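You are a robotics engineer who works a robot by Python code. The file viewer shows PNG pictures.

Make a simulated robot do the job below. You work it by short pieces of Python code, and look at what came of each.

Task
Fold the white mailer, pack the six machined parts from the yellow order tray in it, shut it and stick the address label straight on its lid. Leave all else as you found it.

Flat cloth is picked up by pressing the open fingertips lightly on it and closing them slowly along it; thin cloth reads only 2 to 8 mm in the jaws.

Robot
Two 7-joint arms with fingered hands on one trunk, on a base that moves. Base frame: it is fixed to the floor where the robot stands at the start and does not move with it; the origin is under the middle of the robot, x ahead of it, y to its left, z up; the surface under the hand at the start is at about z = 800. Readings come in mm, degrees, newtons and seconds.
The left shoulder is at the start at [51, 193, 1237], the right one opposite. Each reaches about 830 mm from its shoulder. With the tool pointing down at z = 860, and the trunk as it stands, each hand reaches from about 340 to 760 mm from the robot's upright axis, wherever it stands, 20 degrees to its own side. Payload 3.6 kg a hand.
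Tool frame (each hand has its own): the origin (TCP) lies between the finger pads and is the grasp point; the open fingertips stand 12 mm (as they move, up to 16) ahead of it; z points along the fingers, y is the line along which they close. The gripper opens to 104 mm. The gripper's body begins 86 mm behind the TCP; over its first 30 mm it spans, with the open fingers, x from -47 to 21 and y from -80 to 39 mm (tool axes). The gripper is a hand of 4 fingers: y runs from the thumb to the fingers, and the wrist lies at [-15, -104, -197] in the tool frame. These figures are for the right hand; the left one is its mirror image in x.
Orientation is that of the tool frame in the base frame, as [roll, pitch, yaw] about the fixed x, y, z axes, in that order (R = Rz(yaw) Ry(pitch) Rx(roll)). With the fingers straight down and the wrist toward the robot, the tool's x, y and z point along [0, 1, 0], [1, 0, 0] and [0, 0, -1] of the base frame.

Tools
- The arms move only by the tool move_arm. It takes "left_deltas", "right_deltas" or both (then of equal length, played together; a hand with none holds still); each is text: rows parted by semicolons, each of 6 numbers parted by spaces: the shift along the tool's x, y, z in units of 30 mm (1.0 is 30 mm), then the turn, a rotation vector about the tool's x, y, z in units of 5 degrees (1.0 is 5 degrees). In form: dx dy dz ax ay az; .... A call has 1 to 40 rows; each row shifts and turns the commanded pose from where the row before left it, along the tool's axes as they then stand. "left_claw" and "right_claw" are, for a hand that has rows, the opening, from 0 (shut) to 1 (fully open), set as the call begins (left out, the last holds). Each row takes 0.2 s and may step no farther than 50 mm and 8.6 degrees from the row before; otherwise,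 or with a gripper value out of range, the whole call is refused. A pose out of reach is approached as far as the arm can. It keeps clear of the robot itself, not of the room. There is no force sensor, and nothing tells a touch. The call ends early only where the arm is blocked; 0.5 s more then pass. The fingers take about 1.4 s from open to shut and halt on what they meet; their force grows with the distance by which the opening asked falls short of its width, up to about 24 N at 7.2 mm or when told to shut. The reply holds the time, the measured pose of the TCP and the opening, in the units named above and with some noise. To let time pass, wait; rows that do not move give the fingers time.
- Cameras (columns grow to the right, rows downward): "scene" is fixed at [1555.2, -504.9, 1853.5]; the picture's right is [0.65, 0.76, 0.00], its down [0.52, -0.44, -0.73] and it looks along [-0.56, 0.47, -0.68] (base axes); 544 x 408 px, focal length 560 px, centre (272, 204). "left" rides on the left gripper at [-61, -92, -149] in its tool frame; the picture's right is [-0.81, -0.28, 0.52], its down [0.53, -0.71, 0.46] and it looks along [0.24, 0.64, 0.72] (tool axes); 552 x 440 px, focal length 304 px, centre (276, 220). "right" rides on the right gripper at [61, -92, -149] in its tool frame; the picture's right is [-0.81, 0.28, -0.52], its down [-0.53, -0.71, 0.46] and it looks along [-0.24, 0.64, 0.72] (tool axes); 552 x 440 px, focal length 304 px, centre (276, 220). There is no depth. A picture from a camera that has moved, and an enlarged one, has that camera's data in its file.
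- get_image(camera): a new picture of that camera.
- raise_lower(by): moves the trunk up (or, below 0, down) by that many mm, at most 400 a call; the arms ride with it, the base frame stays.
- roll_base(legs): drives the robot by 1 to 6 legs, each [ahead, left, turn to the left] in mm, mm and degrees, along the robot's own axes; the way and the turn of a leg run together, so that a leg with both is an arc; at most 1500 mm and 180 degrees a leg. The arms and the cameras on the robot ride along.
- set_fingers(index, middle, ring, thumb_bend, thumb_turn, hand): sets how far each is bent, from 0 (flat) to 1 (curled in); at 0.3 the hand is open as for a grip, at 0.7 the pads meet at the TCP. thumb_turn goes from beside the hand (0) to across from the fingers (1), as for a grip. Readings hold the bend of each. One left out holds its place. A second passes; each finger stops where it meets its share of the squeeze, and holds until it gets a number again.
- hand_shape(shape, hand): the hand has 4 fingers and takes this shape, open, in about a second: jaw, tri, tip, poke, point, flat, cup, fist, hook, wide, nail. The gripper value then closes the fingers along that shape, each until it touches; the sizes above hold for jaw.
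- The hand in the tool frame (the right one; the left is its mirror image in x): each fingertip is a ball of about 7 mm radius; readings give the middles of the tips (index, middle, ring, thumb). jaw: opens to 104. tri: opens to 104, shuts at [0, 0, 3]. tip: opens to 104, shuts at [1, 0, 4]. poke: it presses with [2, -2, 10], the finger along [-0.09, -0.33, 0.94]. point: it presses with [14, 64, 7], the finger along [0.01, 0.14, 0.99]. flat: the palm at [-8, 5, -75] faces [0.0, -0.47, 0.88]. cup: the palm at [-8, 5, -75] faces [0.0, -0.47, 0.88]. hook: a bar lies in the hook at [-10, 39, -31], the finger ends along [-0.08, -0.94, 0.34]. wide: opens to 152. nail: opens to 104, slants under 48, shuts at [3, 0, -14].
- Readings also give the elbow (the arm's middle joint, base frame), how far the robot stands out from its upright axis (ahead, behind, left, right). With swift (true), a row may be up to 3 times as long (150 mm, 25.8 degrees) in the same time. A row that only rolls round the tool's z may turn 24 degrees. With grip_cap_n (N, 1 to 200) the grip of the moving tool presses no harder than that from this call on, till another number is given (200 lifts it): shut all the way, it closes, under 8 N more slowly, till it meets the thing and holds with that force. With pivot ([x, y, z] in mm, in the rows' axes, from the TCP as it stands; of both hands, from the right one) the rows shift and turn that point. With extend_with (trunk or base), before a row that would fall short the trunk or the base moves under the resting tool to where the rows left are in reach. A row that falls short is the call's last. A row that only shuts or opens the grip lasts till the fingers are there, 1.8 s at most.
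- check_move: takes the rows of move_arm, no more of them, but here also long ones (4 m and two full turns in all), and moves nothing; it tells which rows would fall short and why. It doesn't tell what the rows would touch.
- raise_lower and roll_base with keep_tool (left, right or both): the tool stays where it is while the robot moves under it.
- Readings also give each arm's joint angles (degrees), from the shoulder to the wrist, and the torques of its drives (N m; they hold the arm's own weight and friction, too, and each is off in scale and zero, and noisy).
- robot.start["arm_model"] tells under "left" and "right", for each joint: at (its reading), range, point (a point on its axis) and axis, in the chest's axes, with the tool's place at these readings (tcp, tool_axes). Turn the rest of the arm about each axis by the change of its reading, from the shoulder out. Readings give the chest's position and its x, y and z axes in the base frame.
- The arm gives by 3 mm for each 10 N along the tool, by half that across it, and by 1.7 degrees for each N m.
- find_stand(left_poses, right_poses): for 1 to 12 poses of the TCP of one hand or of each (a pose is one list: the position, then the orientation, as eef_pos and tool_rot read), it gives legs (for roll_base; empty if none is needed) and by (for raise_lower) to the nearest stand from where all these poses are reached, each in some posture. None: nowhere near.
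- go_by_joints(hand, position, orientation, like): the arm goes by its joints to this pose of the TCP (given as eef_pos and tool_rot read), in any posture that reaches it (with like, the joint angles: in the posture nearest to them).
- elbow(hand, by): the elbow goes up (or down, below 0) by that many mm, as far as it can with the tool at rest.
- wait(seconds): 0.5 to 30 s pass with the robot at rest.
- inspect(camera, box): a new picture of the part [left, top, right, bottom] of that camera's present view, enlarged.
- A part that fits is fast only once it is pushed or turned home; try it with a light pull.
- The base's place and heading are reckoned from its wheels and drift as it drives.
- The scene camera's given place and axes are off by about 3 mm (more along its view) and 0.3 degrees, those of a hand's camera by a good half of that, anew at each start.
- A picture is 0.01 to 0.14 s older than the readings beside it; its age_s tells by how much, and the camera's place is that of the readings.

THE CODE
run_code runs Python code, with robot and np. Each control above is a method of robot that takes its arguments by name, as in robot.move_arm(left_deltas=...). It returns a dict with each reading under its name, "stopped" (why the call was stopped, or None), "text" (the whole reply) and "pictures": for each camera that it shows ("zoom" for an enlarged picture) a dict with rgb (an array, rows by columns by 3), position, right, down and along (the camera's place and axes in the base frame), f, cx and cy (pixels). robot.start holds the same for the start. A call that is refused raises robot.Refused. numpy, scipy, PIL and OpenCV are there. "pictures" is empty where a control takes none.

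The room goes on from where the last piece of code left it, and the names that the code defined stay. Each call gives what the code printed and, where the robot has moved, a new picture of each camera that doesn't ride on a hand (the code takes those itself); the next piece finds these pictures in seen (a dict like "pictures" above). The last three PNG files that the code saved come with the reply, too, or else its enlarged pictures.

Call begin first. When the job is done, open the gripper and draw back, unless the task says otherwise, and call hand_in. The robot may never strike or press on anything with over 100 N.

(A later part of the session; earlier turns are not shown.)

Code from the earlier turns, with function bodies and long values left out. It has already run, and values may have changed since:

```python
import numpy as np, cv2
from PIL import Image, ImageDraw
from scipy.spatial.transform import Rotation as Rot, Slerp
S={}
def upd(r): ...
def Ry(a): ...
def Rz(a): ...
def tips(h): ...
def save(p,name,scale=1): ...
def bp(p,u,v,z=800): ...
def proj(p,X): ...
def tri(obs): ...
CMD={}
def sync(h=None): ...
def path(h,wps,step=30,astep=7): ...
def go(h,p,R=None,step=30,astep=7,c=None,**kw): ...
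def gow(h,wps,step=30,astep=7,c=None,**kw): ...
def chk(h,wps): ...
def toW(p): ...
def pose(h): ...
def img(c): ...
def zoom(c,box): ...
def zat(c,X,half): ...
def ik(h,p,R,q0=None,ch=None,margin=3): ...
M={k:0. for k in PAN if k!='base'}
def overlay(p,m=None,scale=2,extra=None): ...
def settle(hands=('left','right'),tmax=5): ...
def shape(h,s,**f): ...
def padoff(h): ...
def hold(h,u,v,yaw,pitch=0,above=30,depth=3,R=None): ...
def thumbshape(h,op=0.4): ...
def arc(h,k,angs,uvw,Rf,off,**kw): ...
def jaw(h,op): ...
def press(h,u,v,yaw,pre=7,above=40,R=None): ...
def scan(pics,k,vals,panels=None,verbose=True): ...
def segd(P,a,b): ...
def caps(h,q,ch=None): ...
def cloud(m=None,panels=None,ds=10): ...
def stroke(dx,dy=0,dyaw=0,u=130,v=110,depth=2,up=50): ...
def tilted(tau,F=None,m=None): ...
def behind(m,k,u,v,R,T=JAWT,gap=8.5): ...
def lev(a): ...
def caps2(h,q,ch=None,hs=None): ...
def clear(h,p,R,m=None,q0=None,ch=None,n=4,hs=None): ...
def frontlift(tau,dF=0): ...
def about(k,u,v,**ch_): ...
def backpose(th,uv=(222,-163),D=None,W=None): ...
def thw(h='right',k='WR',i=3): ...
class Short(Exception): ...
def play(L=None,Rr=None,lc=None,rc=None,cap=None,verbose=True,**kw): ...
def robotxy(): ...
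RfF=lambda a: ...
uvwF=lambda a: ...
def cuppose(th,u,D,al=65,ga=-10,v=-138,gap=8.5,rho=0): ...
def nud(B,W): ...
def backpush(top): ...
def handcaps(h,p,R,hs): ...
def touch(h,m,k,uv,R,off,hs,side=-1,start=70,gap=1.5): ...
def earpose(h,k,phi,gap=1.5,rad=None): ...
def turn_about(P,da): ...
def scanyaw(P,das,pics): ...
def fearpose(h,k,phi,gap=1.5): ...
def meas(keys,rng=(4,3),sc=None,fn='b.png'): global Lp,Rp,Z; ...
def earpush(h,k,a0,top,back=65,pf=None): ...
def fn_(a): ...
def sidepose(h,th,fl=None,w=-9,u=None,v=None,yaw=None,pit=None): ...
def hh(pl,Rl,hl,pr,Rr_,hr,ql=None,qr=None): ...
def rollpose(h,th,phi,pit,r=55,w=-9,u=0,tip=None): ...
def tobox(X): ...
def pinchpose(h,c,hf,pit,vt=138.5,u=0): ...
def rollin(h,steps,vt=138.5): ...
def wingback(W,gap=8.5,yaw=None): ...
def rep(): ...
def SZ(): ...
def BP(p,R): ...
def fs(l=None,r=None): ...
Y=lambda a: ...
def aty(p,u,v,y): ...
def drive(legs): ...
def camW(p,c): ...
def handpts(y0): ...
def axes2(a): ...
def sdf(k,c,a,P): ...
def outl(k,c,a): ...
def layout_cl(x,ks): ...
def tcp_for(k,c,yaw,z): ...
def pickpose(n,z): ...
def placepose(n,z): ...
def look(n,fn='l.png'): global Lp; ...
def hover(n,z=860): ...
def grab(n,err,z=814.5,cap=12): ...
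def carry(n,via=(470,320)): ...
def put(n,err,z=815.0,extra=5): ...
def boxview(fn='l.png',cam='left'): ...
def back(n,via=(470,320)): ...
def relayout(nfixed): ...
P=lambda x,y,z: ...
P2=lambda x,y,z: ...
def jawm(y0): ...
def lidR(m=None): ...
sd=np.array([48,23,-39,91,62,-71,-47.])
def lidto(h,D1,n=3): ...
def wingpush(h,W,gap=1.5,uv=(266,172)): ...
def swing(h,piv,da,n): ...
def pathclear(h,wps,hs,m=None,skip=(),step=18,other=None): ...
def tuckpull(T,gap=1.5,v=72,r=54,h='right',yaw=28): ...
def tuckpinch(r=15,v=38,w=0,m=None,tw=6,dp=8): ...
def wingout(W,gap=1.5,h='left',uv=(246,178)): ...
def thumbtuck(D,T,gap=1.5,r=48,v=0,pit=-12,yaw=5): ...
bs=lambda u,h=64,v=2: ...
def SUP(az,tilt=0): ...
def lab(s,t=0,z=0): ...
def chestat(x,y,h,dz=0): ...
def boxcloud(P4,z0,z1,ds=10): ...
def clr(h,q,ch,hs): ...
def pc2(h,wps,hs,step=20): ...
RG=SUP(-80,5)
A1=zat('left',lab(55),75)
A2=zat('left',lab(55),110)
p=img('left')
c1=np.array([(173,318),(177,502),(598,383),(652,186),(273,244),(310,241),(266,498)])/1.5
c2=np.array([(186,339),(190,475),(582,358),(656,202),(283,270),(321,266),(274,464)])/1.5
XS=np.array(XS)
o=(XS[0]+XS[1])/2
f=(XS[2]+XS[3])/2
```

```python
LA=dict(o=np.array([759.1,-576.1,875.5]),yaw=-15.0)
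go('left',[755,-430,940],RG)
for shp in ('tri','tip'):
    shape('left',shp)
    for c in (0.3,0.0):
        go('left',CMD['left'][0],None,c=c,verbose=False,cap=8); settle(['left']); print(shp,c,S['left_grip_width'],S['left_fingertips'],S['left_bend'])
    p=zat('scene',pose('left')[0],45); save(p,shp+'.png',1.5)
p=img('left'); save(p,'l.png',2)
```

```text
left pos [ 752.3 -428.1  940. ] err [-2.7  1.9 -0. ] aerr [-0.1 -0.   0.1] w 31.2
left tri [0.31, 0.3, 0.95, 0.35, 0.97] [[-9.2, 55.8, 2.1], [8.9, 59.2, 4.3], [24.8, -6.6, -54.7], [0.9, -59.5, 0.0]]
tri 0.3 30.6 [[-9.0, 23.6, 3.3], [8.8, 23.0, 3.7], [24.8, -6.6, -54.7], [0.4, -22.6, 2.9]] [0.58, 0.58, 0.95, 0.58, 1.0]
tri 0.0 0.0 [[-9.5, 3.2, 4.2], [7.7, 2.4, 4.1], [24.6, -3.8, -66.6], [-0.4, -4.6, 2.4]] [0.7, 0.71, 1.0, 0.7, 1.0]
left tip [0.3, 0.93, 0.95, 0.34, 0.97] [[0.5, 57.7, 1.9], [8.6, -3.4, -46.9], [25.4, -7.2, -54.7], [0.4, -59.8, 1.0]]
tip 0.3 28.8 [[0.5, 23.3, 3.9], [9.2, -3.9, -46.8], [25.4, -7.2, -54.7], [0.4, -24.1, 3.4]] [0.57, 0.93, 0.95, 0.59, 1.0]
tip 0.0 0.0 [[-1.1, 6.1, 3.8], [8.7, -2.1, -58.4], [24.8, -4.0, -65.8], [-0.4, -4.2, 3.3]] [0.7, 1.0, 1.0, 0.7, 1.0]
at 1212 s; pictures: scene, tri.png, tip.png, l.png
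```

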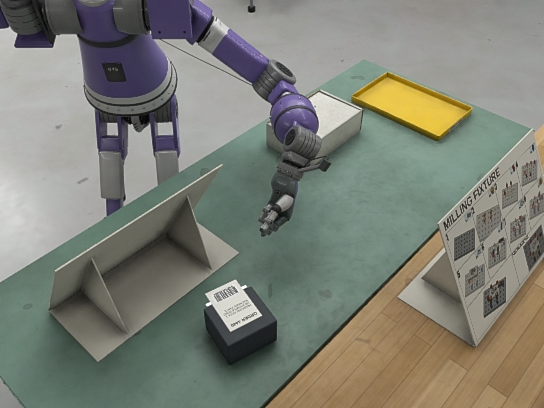

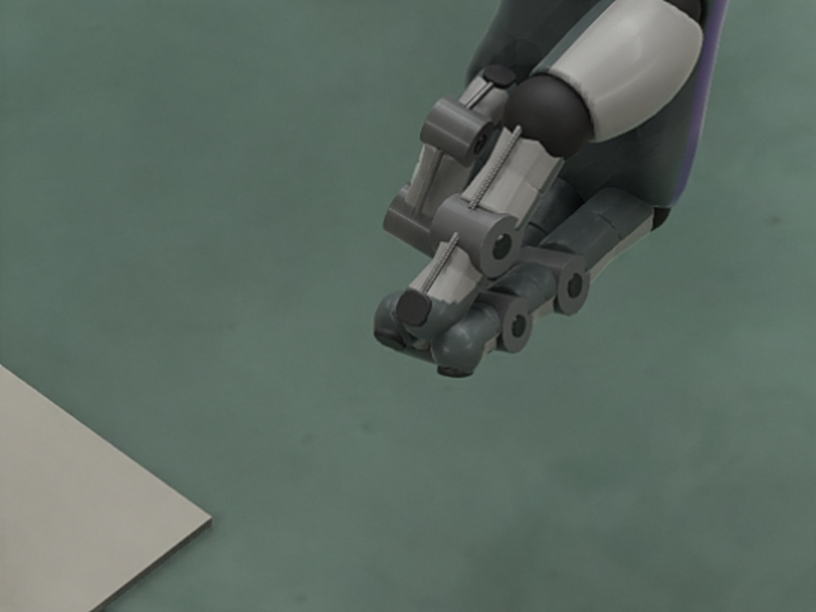

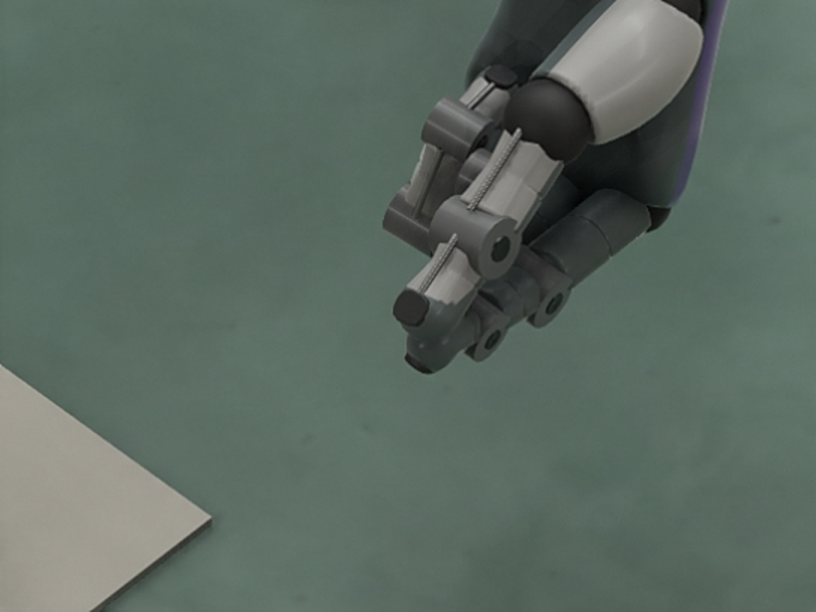

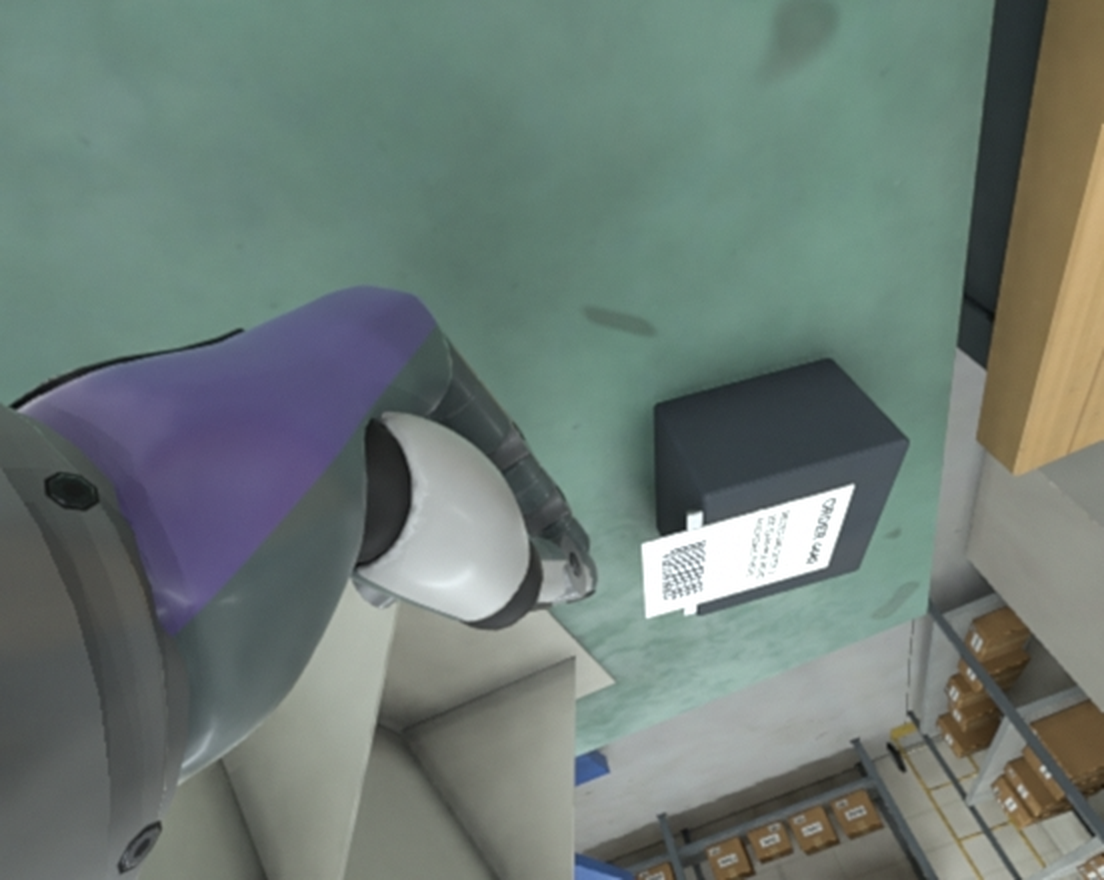

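```python
RG=SUP(-76,4)
go('left',CMD['left'][0],None,c=0.28,verbose=False,cap=24); settle(['left'])
PG=lab(12,0)-RG@np.array([0,0.3,3.6])
pc2('left',[(PG-RG[:,2]*70,RG),(PG,RG)],jawm(24))
go('left',PG-RG[:,2]*110+[0,0,5],RG,step=20); go('left',PG-RG[:,2]*62,RG,step=12)
print(S['left_joint angles'],toW(S['left_elbow']),clr('left',np.array(S['left_joint angles']),None,jawm(24)))
def labover(p,name,scale=2,pts=None):
    im=Image.fromarray(np.asarray(p['rgb']).astype('uint8')); im=im.resize((int(im.width*scale),int(im.height*scale)),Image.LANCZOS); d=ImageDraw.Draw(im)
    C=pts if pts is not None else [lab(0,38),lab(0,-38),lab(113,-38),lab(113,38)]
    for X in C:
        u,v=proj(p,X)*scale; d.ellipse([u-3,v-3,u+3,v+3],outline='red')
    im.save(name)
p=zat('left',lab(40),110); labover(p,'l.png',1.5)
z=zoom('scene',[170,170,350,330]); save(z,'z.png',2)
```

```text
9 0.0 {'ST': (32, 'fore', 8), 'GU': (71, 'palmB', 6), 'PR': (15, 'idx2', 8), 'TAB': (32, 'idx0', 8)} [  52.   33.  -14.   61. -111.   51.  -48.]
left pos [ 741.1 -467.2  887.5] err [-2.2  2.1 -1.2] aerr [-0.1  0.2  0. ] w 30.7
left pos [ 754.  -512.9  879.3] err [-0.9  2.8 -1.1] aerr [-0.1  0.2  0.1] w 30.7
[39.7, 40.8, -9.5, 73.3, -105.7, 50.9, -45.5] [ 468.15 -154.61 1020.7 ] {'ST': (82, 'wrist'), 'GU': (76, 'palmB'), 'PR': (47, 'idx2'), 'TAB': (34, 'idx0')}
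at 1218 s; pictures: scene, l.png, z.png
```

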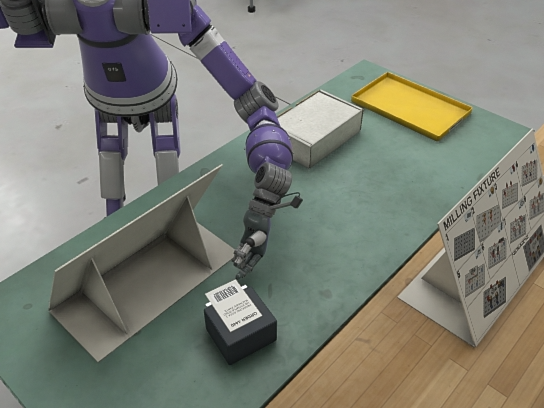

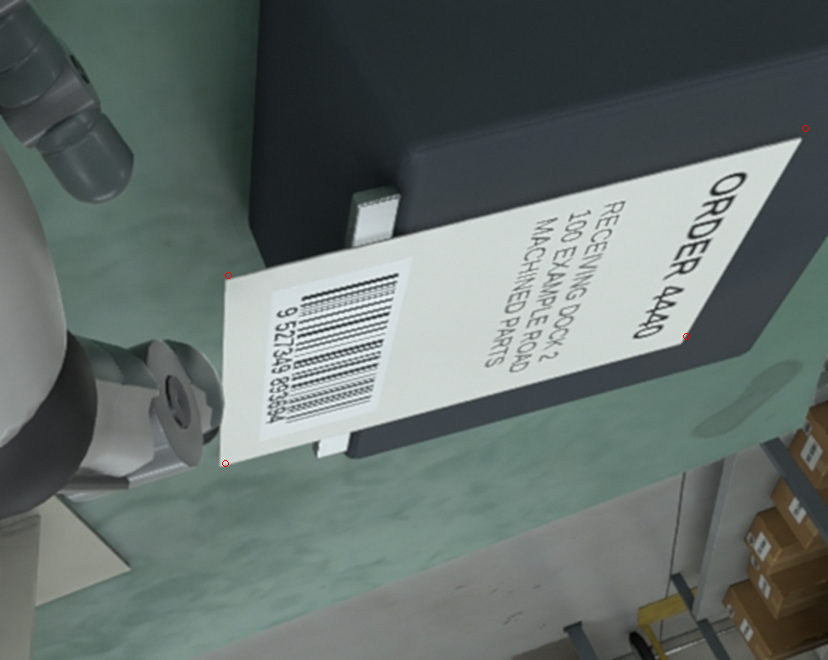

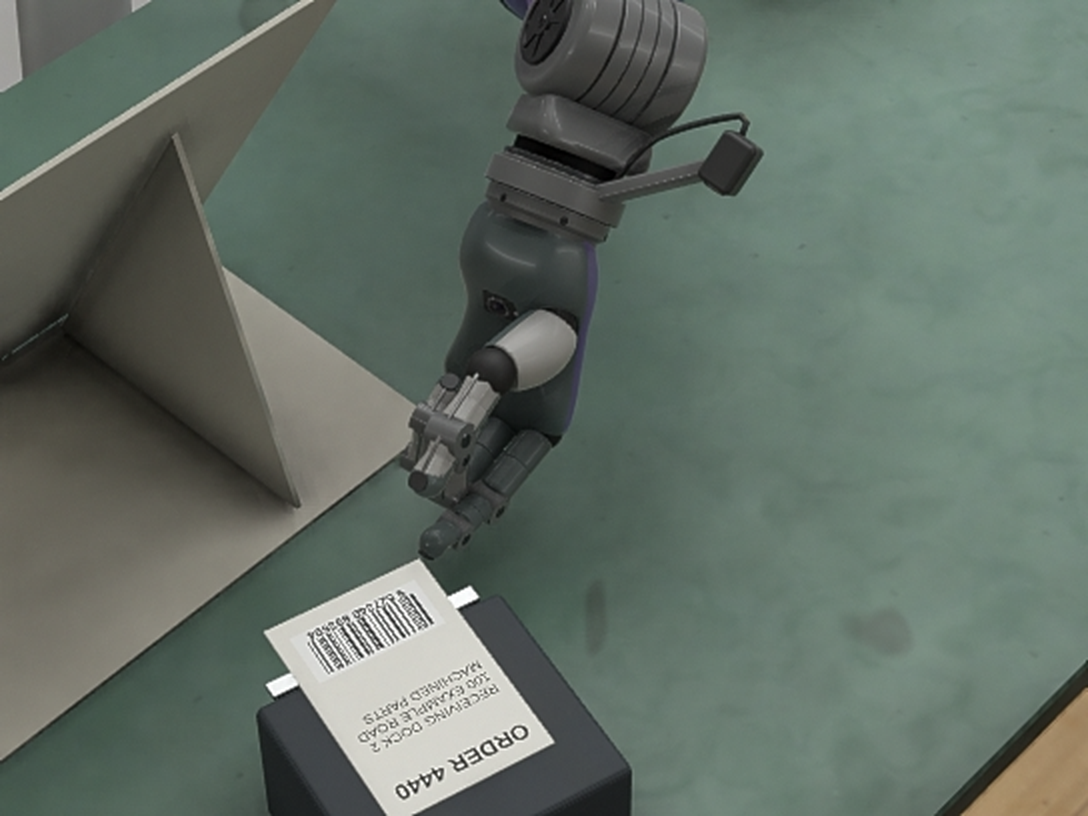

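```python
PG=lab(12,0,0.5)-RG@np.array([0,0.3,3.6])
go('left',PG-RG[:,2]*25,RG,step=8)
go('left',PG,RG,step=6)
e=PG-pose('left')[0]; go('left',CMD['left'][0]+e,RG,step=6)
def inlab(X): return (np.array(X)-LA['o'])@Rz(LA['yaw'])
print(inlab(tips('left')).round(1),S['left_joint angles'],clr('left',np.array(S['left_joint angles']),None,jawm(24)))
p=zat('left',lab(40),130); labover(p,'l.png',1.5)
z=zoom('scene',[150,150,350,330]); save(z,'z.png',2)
```

```text
left pos [ 764.2 -549.4  877.3] err [ 0.4  2.1 -1. ] aerr [-0.1  0.2  0.2] w 30.7
left pos [ 768.2 -575.5  876.2] err [-1.6  0.2 -0.4] aerr [-0.   0.2  0.1] w 30.7
left pos [ 770.7 -575.2  875.7] err [-0.7  0.8 -1.2] aerr [0.  0.2 0.2] w 30.7
[[ 12.2   2.2 -20.9]
 [-18.7  40.    7.3]
 [-37.1  38.5  11.7]
 [ 13.1  -0.9  22.6]] [52.3, 33.8, -15.4, 60.1, -109.2, 50.2, -47.7] {'ST': (34, 'fore'), 'GU': (78, 'palmB'), 'PR': (14, 'idx2'), 'TAB': (31, 'idx0')}
at 1221 s; pictures: scene, l.png, z.png
```

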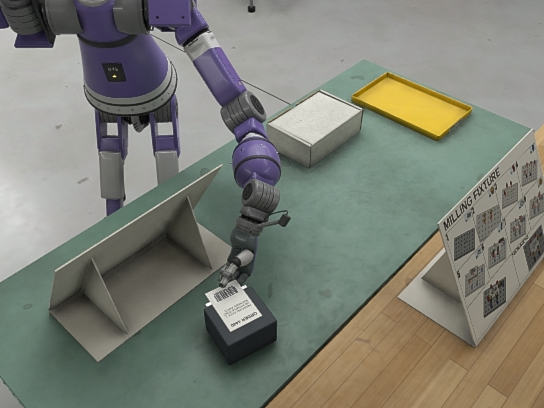

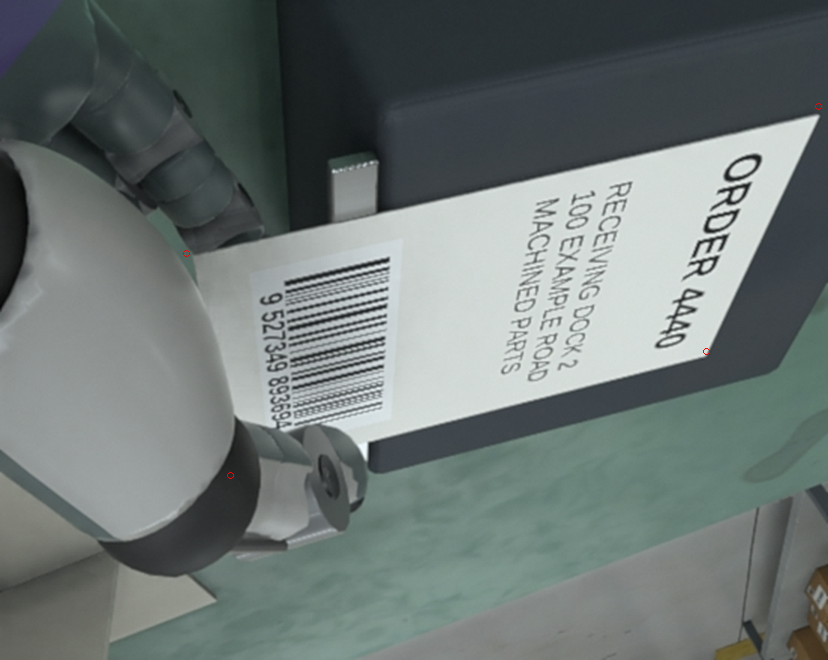

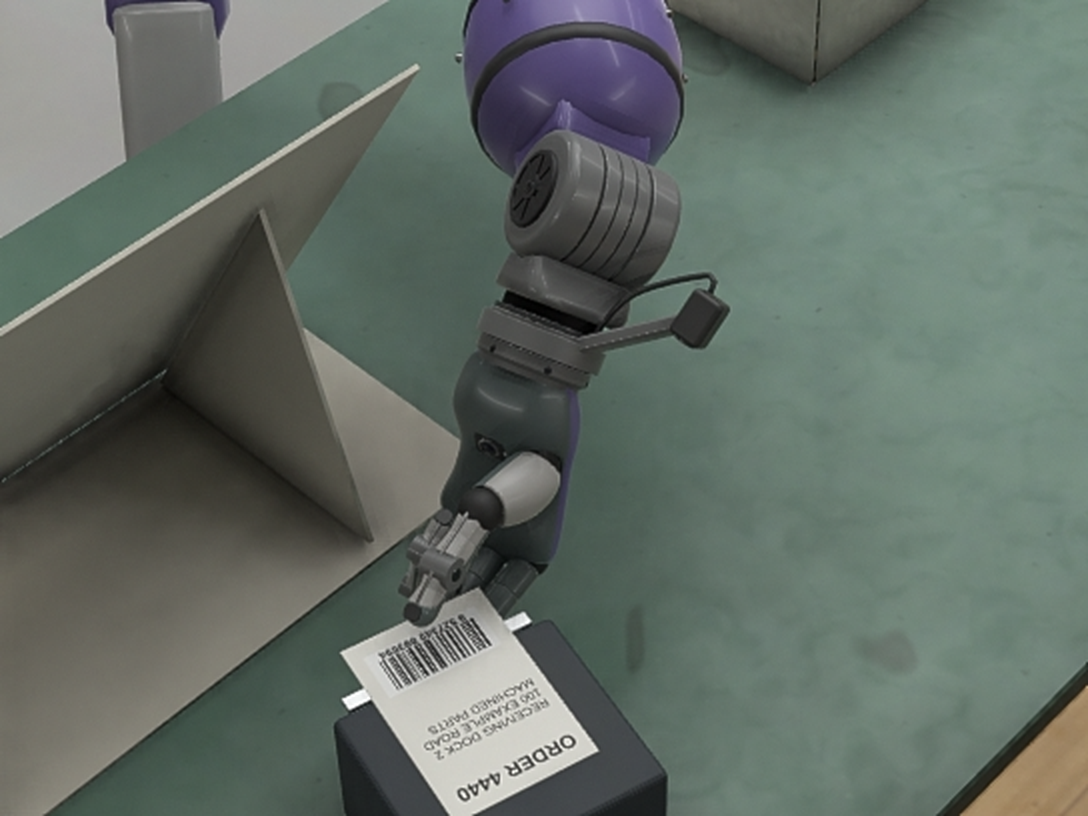

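```python
go('left',CMD['left'][0]+[0,0,1.2],RG,c=0.12,cap=14); settle(['left']); print(inlab(tips('left')).round(1)[[0,3]])
go('left',CMD['left'][0],RG,c=0.0); settle(['left']); print(inlab(tips('left')).round(1)[[0,3]],S['left_grip_width'],S['left_fingertips'],S['left_bend'])
p=zat('left',lab(50),140); labover(p,'l.png',1.5)
z=zoom('scene',[180,240,300,340]); save(z,'z.png',2)
```

```text
left pos [ 772.1 -575.9  876.3] err [ 0.6  0.1 -1.8] aerr [-0.   0.2  0. ] w 21.5
[[ 14.1   1.1 -13.3]
 [ 14.3   1.6  14.1]]
left pos [ 772.  -575.8  876.2] err [ 0.5  0.2 -1.9] aerr [-0.   0.2  0.1] w 0.0
[[17.3  1.2 -4. ]
 [13.7  0.9  4.6]] 0.0 [[-2.7, 3.6, 4.1], [9.0, -2.9, -59.0], [25.1, -4.3, -65.4], [0.6, -4.8, 2.0]] [0.7, 1.0, 1.0, 0.7, 1.0]
at 1228 s; pictures: scene, l.png, z.png
```

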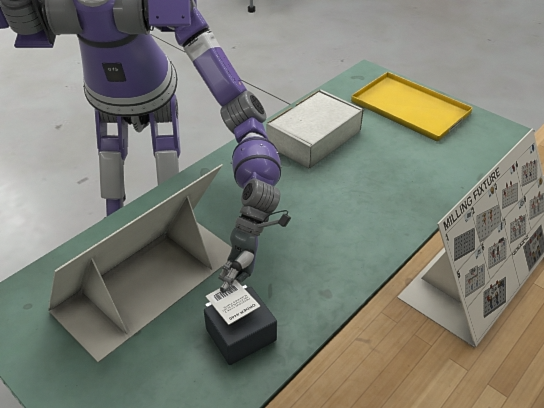

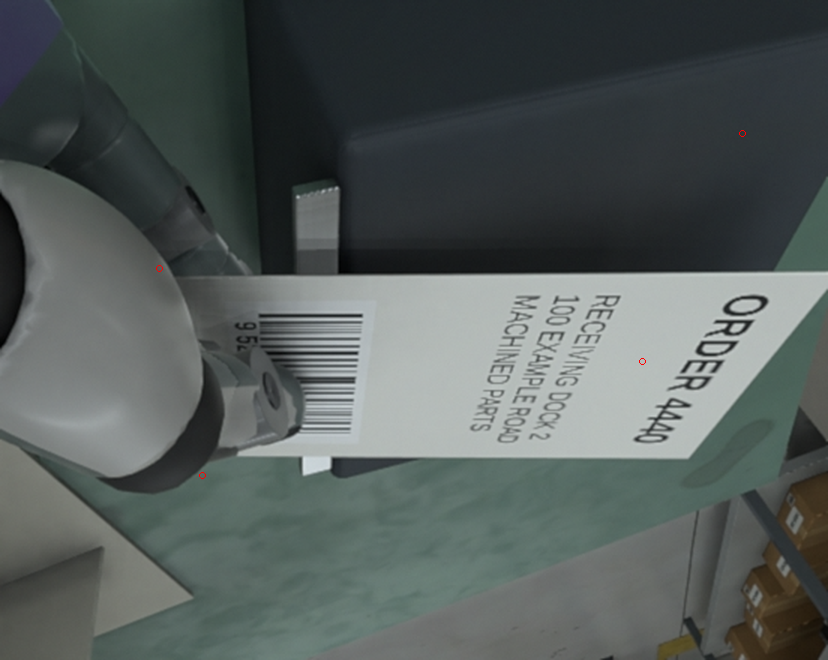

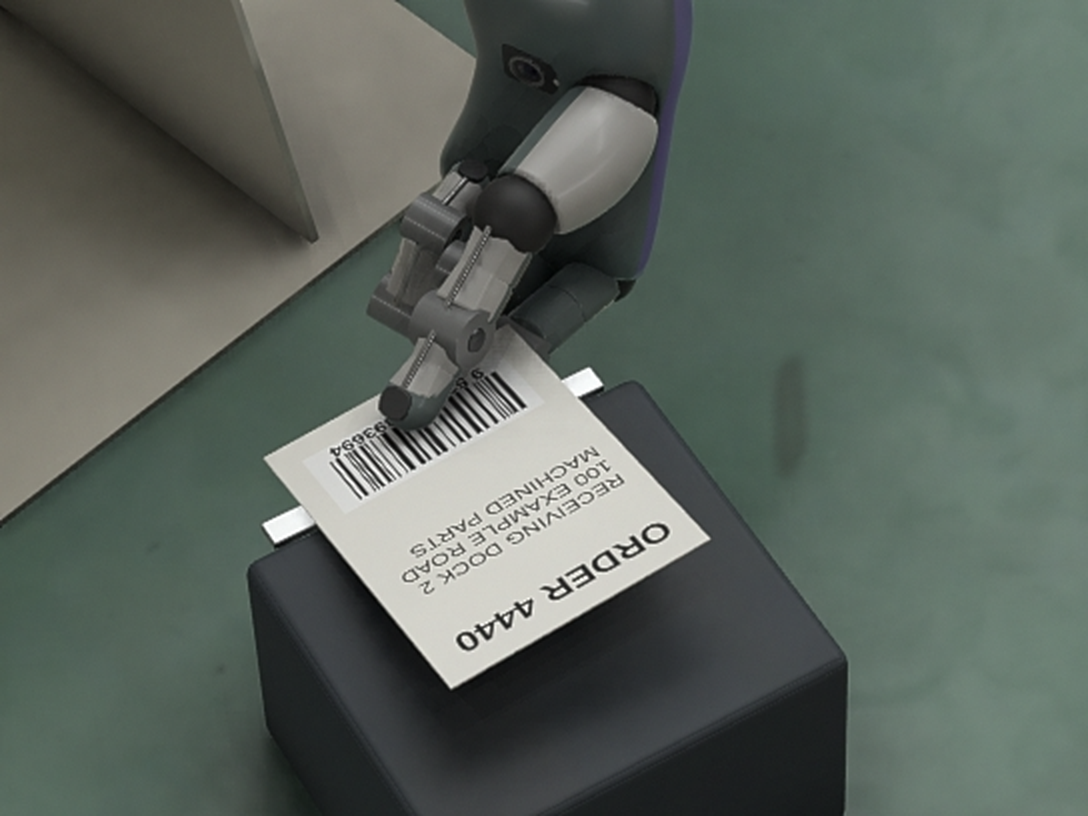

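```python
go('left',CMD['left'][0]+[0,0,12],RG,step=4)
for i in range(3):
    upd(robot.wait(seconds=1.5)); print(S['left_fingertips'][0],S['left_fingertips'][3])
H1=zat('left',lab(60,0,25),165); save(H1,'l.png',2)
Zs=zoom('scene',[180,240,300,340]); save(Zs,'z.png',2)
```

```text
left pos [ 770.5 -574.5  888. ] err [-0.9  1.5 -2.1] aerr [0.  0.2 0.1] w 0.0
[-1.9, 4.0, 4.0] [0.1, -6.0, 3.0]
[-1.9, 4.0, 4.0] [0.1, -6.0, 3.0]
[-1.9, 4.0, 4.0] [0.1, -6.0, 3.0]
at 1233 s; pictures: scene, l.png, z.png
```

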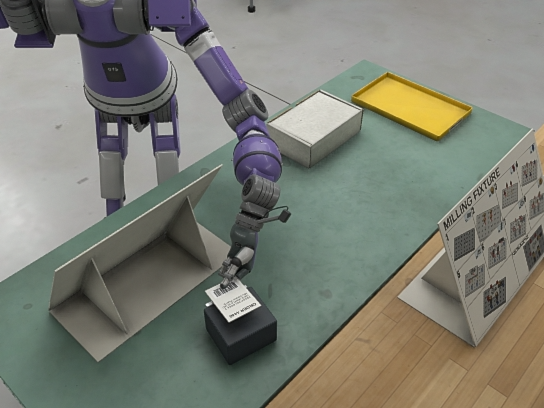

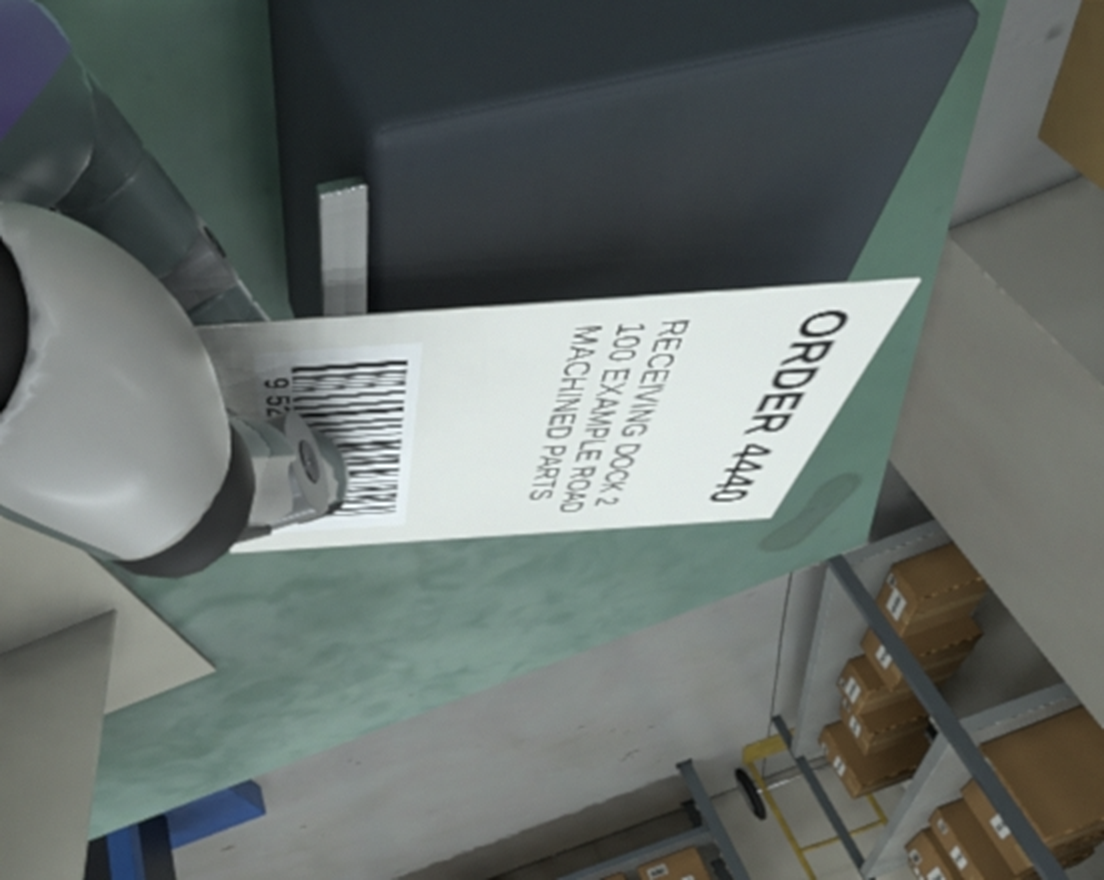

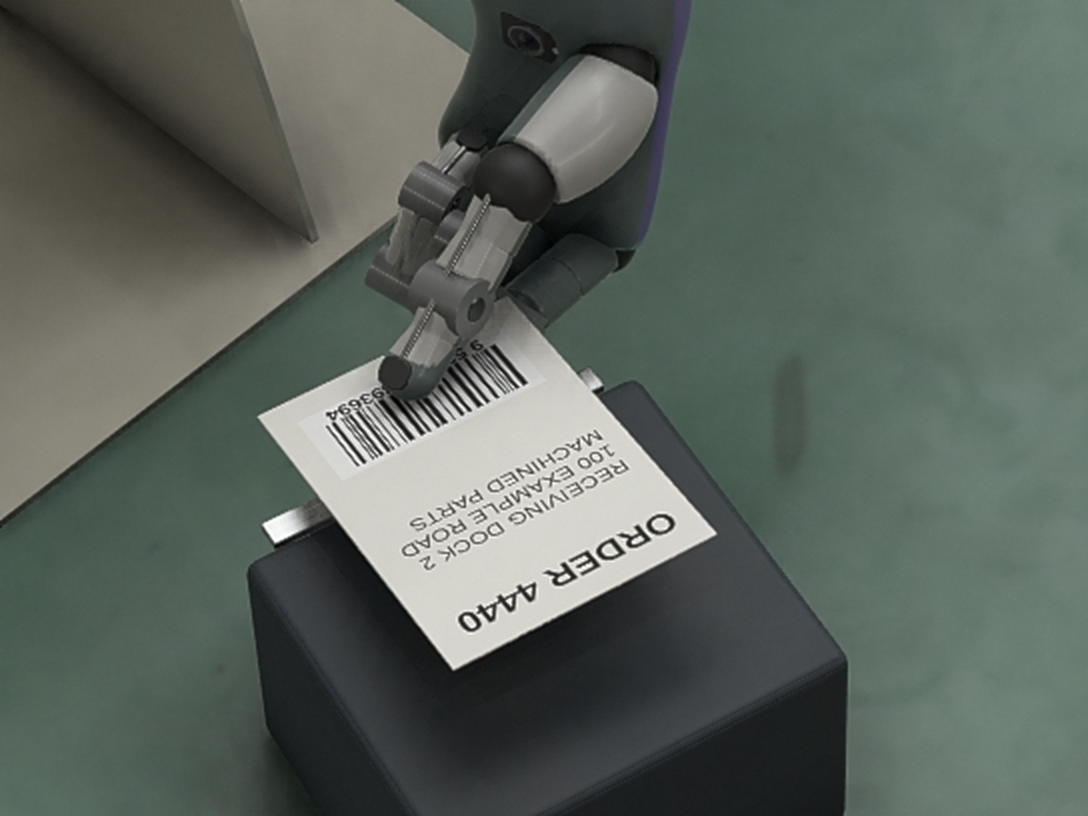

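```python
from scipy.optimize import least_squares
from scipy.ndimage import map_coordinates, gaussian_filter
LL,LW=113.5,38.1
def lpts(T,st): 
    st=np.atleast_2d(st).astype(float); return T[0]+st[:,:1]*T[1][:,0]+st[:,1:2]*T[1][:,1]
def pert(T,x): return (T[0]+x[:3],T[1]@Rot.from_rotvec(np.radians(x[3:6])).as_matrix())
EDG=dict(L=((22,LW),(110,LW),(0,1)),R=((22,-LW),(110,-LW),(0,-1)),F=((LL,-35),(LL,35),(1,0)),N=((0,-35),(0,35),(-1,0)),NR=((0,-36),(0,-15),(-1,0)),L0=((3,LW),(110,LW),(0,1)),R0=((3,-LW),(110,-LW),(0,-1)))
def ledge(p,T,k,rng=5,n=24,sign=1):
    g=gaussian_filter(np.asarray(p['rgb']).astype(float).mean(2),0.6); a,b,o=map(np.array,EDG[k]); out=[]
    for w in np.linspace(0,1,n):
        st=a+(b-a)*w; u=proj(p,lpts(T,st)[0]); tt=proj(p,lpts(T,st+(b-a)*.01)[0])-u; tt/=np.linalg.norm(tt); nn=np.array([-tt[1],tt[0]])
        if nn@(proj(p,lpts(T,st+o)[0])-u)<0: nn=-nn
        d=np.arange(-rng,rng+.01,.25); P=u+d[:,None]*nn-0.5
        if P.min()<1 or P[:,0].max()>g.shape[1]-2 or P[:,1].max()>g.shape[0]-2: continue
        v=np.mean([map_coordinates(g,(P+j*tt)[:,::-1].T,order=1) for j in(-1.5,0,1.5)],0); gr=-np.gradient(gaussian_filter(v,2))*sign
        i=gr.argmax()
        if 1<i<len(d)-2 and gr[i]>0.8:
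            w2=np.clip(gr[max(0,i-5):i+6]-gr[i]*.4,0,None); out.append(u+nn*(d[max(0,i-5):i+6]@w2/w2.sum()))
    return np.array(out)
def lres(T,p,k,P):
    a,b,o=map(np.array,EDG[k]); A=proj(p,lpts(T,a)[0]); B=proj(p,lpts(T,b)[0]); t=(B-A)/np.linalg.norm(B-A)
    return (P-A)@np.array([-t[1],t[0]])
def lfit(T,views,pin=None,rngs=(6,3),verbose=True):
    for rng in rngs:
        obs=[(p,k,ledge(p,T,k,rng)) for p,ks in views for k in ks]; obs=[o for o in obs if len(o[2])>2]
        def f(x):
            T2=pert(T,x); r=[lres(T2,*o) for o in obs]+[x*0.01]
            if pin is not None: r.append([3*(pin-T2[0])@T2[1][:,2]])
            return np.concatenate(r)
        s=least_squares(f,np.zeros(6),loss='soft_l1',f_scale=0.4); T=pert(T,s.x)
    if verbose: print('origin',T[0].round(1),'ypr',Rot.from_matrix(T[1]).as_euler('ZYX',degrees=True).round(2),[(o[1],len(o[2]),round(float(np.std(lres(T,*o))),2)) for o in obs],'pinch',None if pin is None else ((pin-T[0])@T[1]).round(1))
    return T
def pinch(): t=tips('left'); return (t[0]+t[3])/2
def lover(p,T,name,scale=2): labover(p,name,scale,list(lpts(T,[(0,LW),(0,-LW),(LL,-LW),(LL,LW),(40,LW),(40,-LW),(80,LW),(80,-LW)])))
T=(lab(0,0,10),Rz(-15)@Ry(-13))
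def f(x):
    T2=pert(T,x); return np.concatenate([proj(H1,lpts(T2,(LL,LW))[0])-np.array([921,278])/2,proj(H1,lpts(T2,(LL,-LW))[0])-np.array([771,517])/2,lres(T2,H1,'L',np.array([[195,325]])/2),lres(T2,H1,'R',np.array([[232,551]])/2),[(pinch()-T2[0])@T2[1][:,2]]])
T=pert(T,least_squares(f,np.zeros(6)).x)
T=lfit(T,[(H1,['L','R','F'])],pinch()); T0_=lfit(T,[(H1,['L','R','F'])],None)
Ts=lfit((T[0]+[5.5,6,-1],T[1]),[(Zs,['L0','R0','F','NR'])],None,rngs=(14,8,3))
lover(H1,T,'l.png'); lover(Zs,Ts,'z.png')
pL,RL=pose('left'); TH=(RL.T@(T[0]-pL),RL.T@T[1]); print(TH[0],TH[1].round(3))
```

```text
origin [ 759.7 -576.6  886.2] ypr [-16.3  -11.15   1.33] [('L', 24, 0.14), ('R', 24, 0.06), ('F', 24, 0.03)] pinch [12.9  2.5 -0. ]
origin [ 758.9 -575.3  886.7] ypr [-16.02 -11.33   1.59] [('L', 24, 0.11), ('R', 24, 0.03), ('F', 24, 0.01)] pinch None
origin [ 765.6 -570.5  886.6] ypr [-15.25 -10.53   1.05] [('L0', 24, 0.15), ('R0', 24, 0.11), ('F', 24, 0.05), ('NR', 24, 0.03)] pinch None
[11.26  1.87 -0.59] [[-0.85 -0.5   0.18]
 [-0.23  0.04 -0.97]
 [ 0.48 -0.86 -0.15]]
at 1233 s; pictures: l.png, z.png
```

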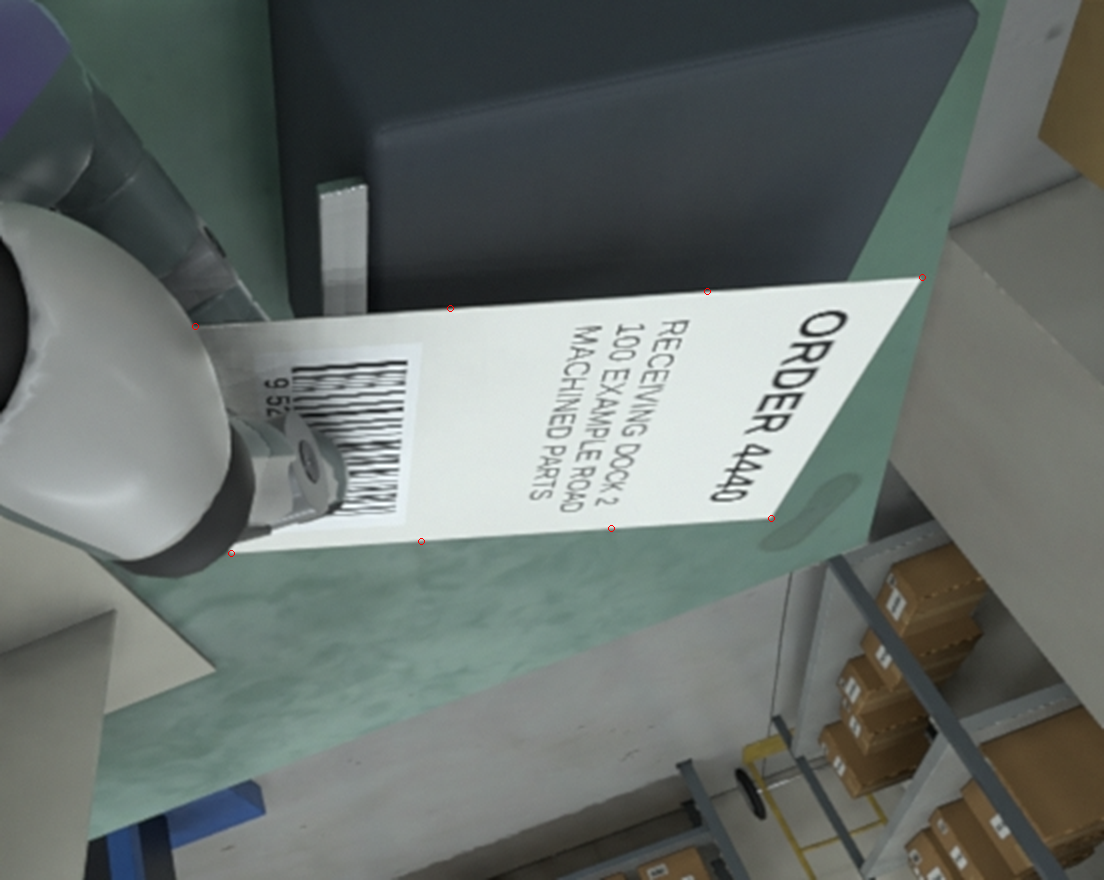

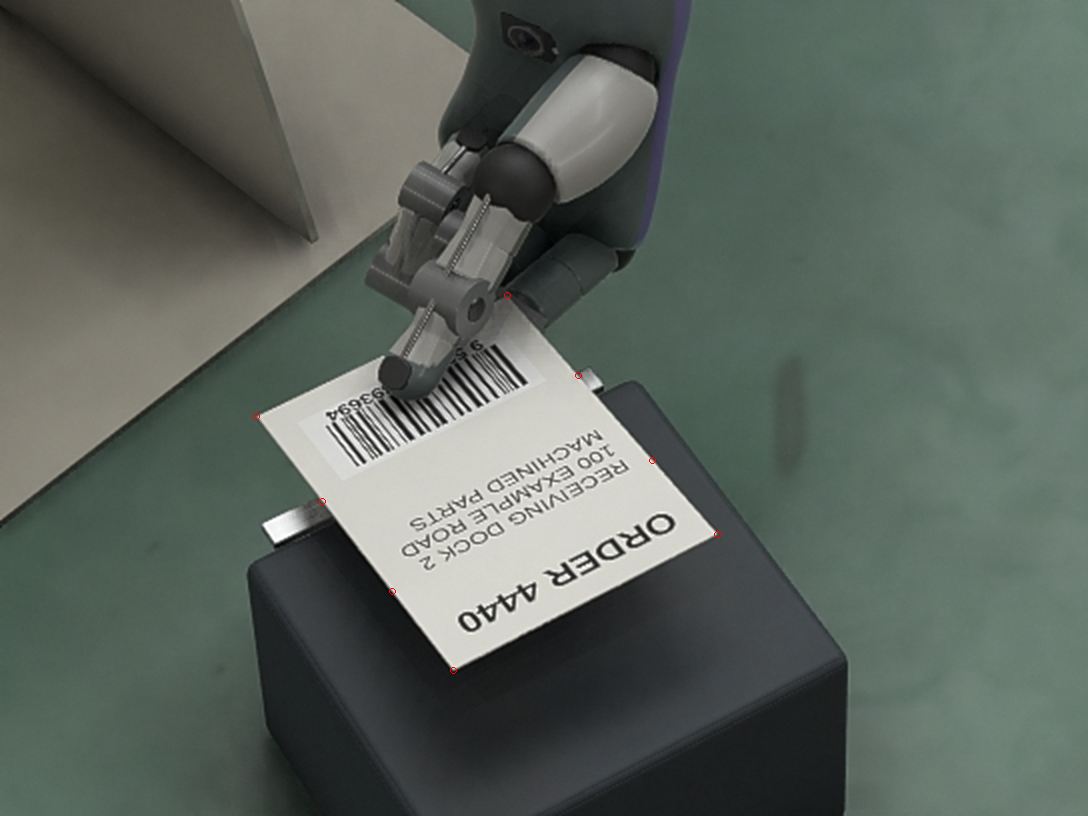

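```python
p0=CMD['left'][0].copy()
wps=[(p0+[0,8,25],RG),([755,-440,950],RG),([700,-300,1030],RG)]
pc2('left',wps,jawm(7))
gow('left',wps[:1],step=6,verbose=False); gow('left',wps[1:],step=18)
print(S['left_fingertips'],S['left_joint angles'])
def lmeas(views=None,verbose=True,half=165):
    global TH,H1
    pL,RL=pose('left'); T=(pL+RL@TH[0],RL@TH[1]); H1=zat('left',lpts(T,(60,0))[0],half)
    pL,RL=pose('left'); T=(pL+RL@TH[0],RL@TH[1])
    T=lfit(T,[(H1,['L','R','F'])],pinch(),verbose=verbose); TH2=(RL.T@(T[0]-pL),RL.T@T[1])
    print('change in hand',(TH2[0]-TH[0]).round(1),np.degrees(Rot.from_matrix(TH[1].T@TH2[1]).as_rotvec()).round(1)); TH=TH2
    return T
T=lmeas(); lover(H1,T,'l.png')
```

```text
18 0.0 {'ST': (36, 'fore', 0), 'GU': (83, 'palmB', 0), 'PR': (23, 'idx2', 0), 'TAB': (66, 'idx0', 0)} [ -7.  51.  47. 106. -87.  72. -44.]
left pos [ 698.7 -298.8 1028.2] err [-1.3  1.2 -1.8] aerr [0.2 0.3 0.1] w 0.0
[[-1.9, 4.0, 4.0], [9.0, -2.9, -59.0], [25.1, -4.3, -65.4], [-0.4, -5.3, 3.0]] [-9.0, 52.0, 46.9, 105.6, -86.3, 70.5, -43.8]
origin [ 687.6 -303.2 1026.4] ypr [-16.66 -10.01   0.49] [('L', 24, 0.24), ('R', 24, 0.15), ('F', 24, 0.08)] pinch [12.4  5.  -0.1]
change in hand [ 0.6 -0.2  2.3] [-1.2  1.  -0.3]
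at 1238 s; pictures: scene, l.png
```

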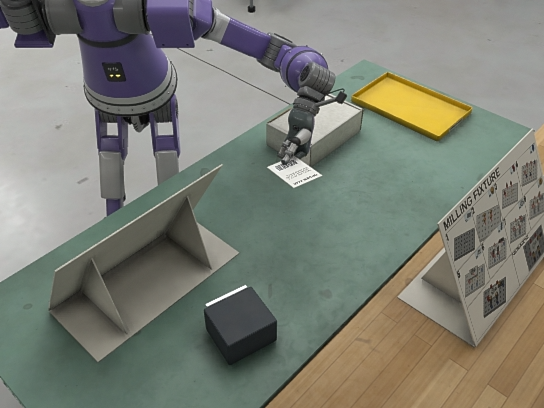

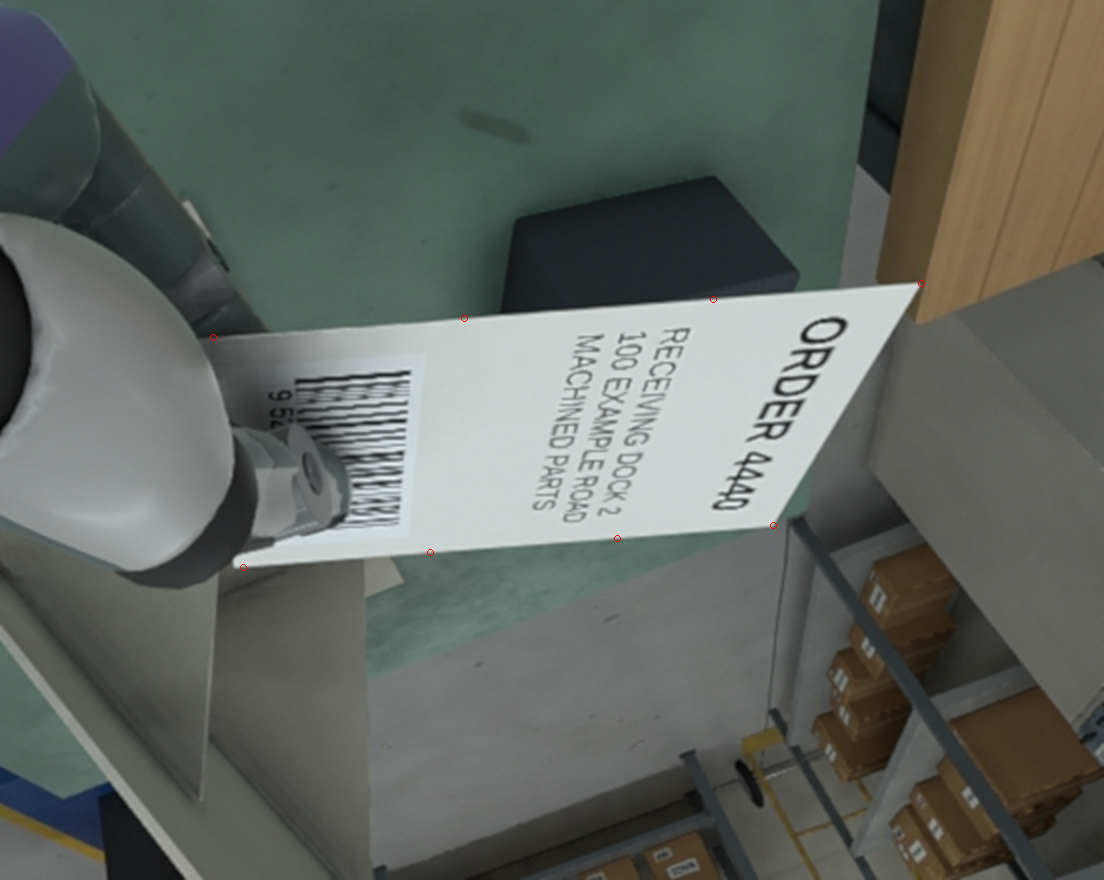

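```python
(xy,hd)=robotxy(); d=Rz(-hd)@np.array([25-xy[0],30-xy[1],0])
drive([[float(d[0]),float(d[1]),0]])
r=upd(robot.roll_base(legs=[[0,0,float(-robotxy()[1])]],keep_tool='left')); sync()
print(r['stopped'],robotxy(),pose('left')[0],pose('right')[0],S['left_joint angles'],S['right_joint angles'])
T=lmeas(); p=img('left'); save(p,'l.png',2)
```

```text
time: 1240.9 left_eef_pos: [704.1, 516.5, 1029.4] left_tool_rot: [-94.0, -0.2, -158.9] left_grip_width: 0.0 left_shape: tip left_bend: [0.7, 1.0, 1.0, (array([28.5, 34.6]), -46.2) [ 648.84   50.91 1029.4 ] [  57.23 -391.39 1028.2 ]
None (array([27.1, 34.8]), 1.5) [ 647.41   70.43 1029.  ] [ 361.94 -226.1  1027.8 ] [74.0, 23.4, -37.5, 73.0, -98.2, 74.7, -48.8] [95.9, 103.4, -80.1, 144.0, 79.0, -48.2, 14.9]
origin [ 633.2   70.2 1026.2] ypr [-14.03 -11.31   1.47] [('L', 24, 0.1), ('R', 24, 0.13), ('F', 24, 0.11)] pinch [16.4  1.5 -0. ]
change in hand [ 1.8  1.4 -5.3] [ 1.3 -1.2  0.6]
at 1248 s; pictures: scene, l.png
```

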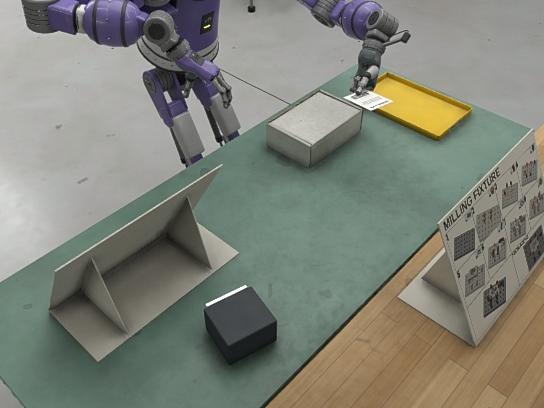

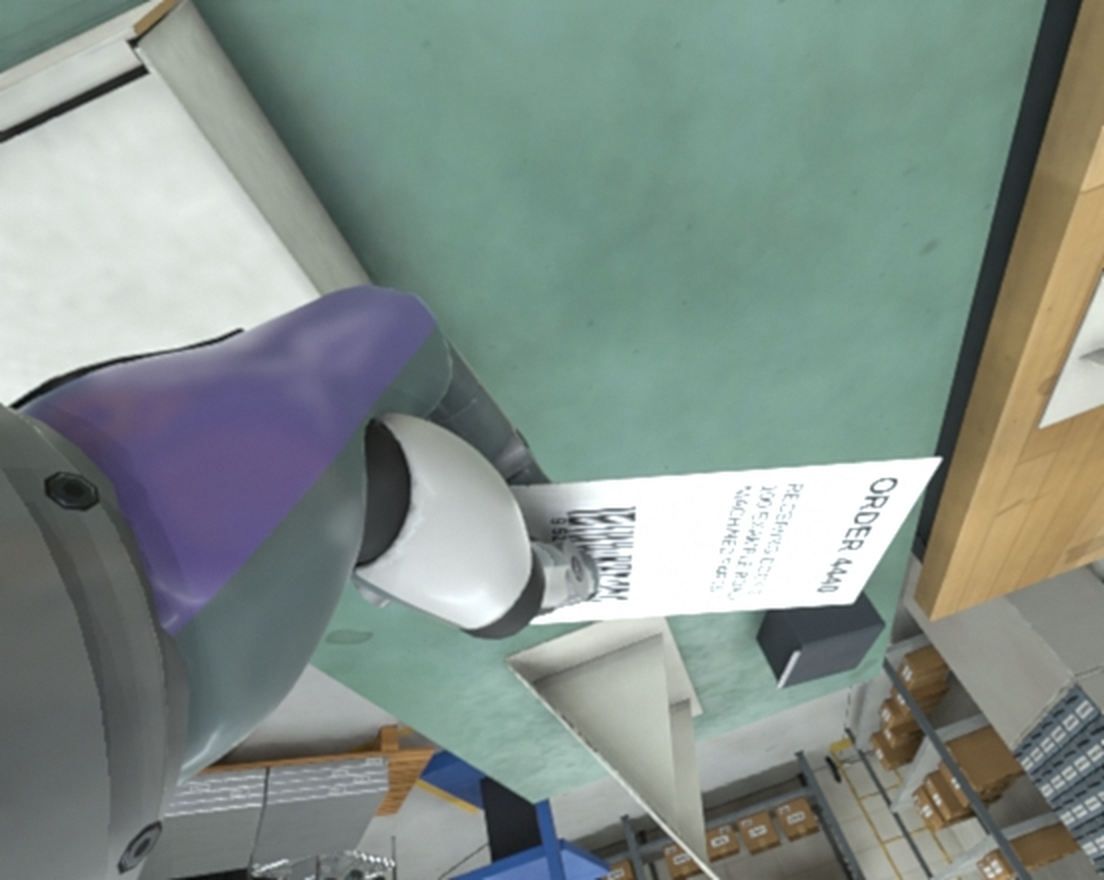

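```python
shape('right','tip')
pR=np.array([520,-130,1000.]); RR=Y(80)
q,e=ik('right',pR,RR,np.array(sd,float)); print(q.round(0),e)
pathclear('right',[(pR,RR)],jawm(59))
go('right',pR,RR,c=0.3); settle(['right']); print(S['right_joint angles'],S['right_fingertips'],toW(S['right_elbow']))
p=img('right'); overlay(p).save('r.png') if hasattr(overlay(p),'save') else None
print(M)
```

```text
right tip [0.3, 0.93, 0.95, 0.3, 0.97] [[0.2, 59.0, 2.2], [-9.6, -3.5, -47.4], [-24.7, -6.9, -54.4], [-0.4, -59.9, 1.5]]
[ 64.  39. -25.  96.  82. -93. -43.] 0.0010059393538903458
n 11 ikerr 0.0 [(107, 'idx2', 'R', 10), (107, 'idx2', 'R1', 10), (108, 'idx2', 'R2', 10), (111, 'idx2', 'D', 10)] [ 97.  57. -78.  96. 108. -64. -46.]
right pos [ 519.7 -132.4 1001.3] err [-0.3 -2.4  1.3] aerr [ 0.3 -0.1  0.2] w 29.3
[96.9, 57.9, -77.3, 96.8, 108.5, -63.7, -46.4] [[1.2, 22.4, 3.6], [-9.6, -3.5, -47.4], [-24.7, -6.9, -54.4], [-0.4, -22.3, 2.9]] [ 275.27 -401.94 1197.2 ]
{'F': 89.5, 'B': 90, 'FL': 90, 'FR': 90, 'BL': 90, 'BR': 90, 'L': 90, 'R': 90, 'L1': 90, 'R1': 90, 'L2': 90, 'R2': 90, 'D': 91, 'WL': 88, 'WR': 88, 'T': 88, 'x': 500.103977774933, 'y': 70.87492506349237, 'z': 801.5, 'yaw': 1.0344159183196429, 'pitch': 0, 'roll': 0}
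at 1253 s; pictures: scene, r.png
```

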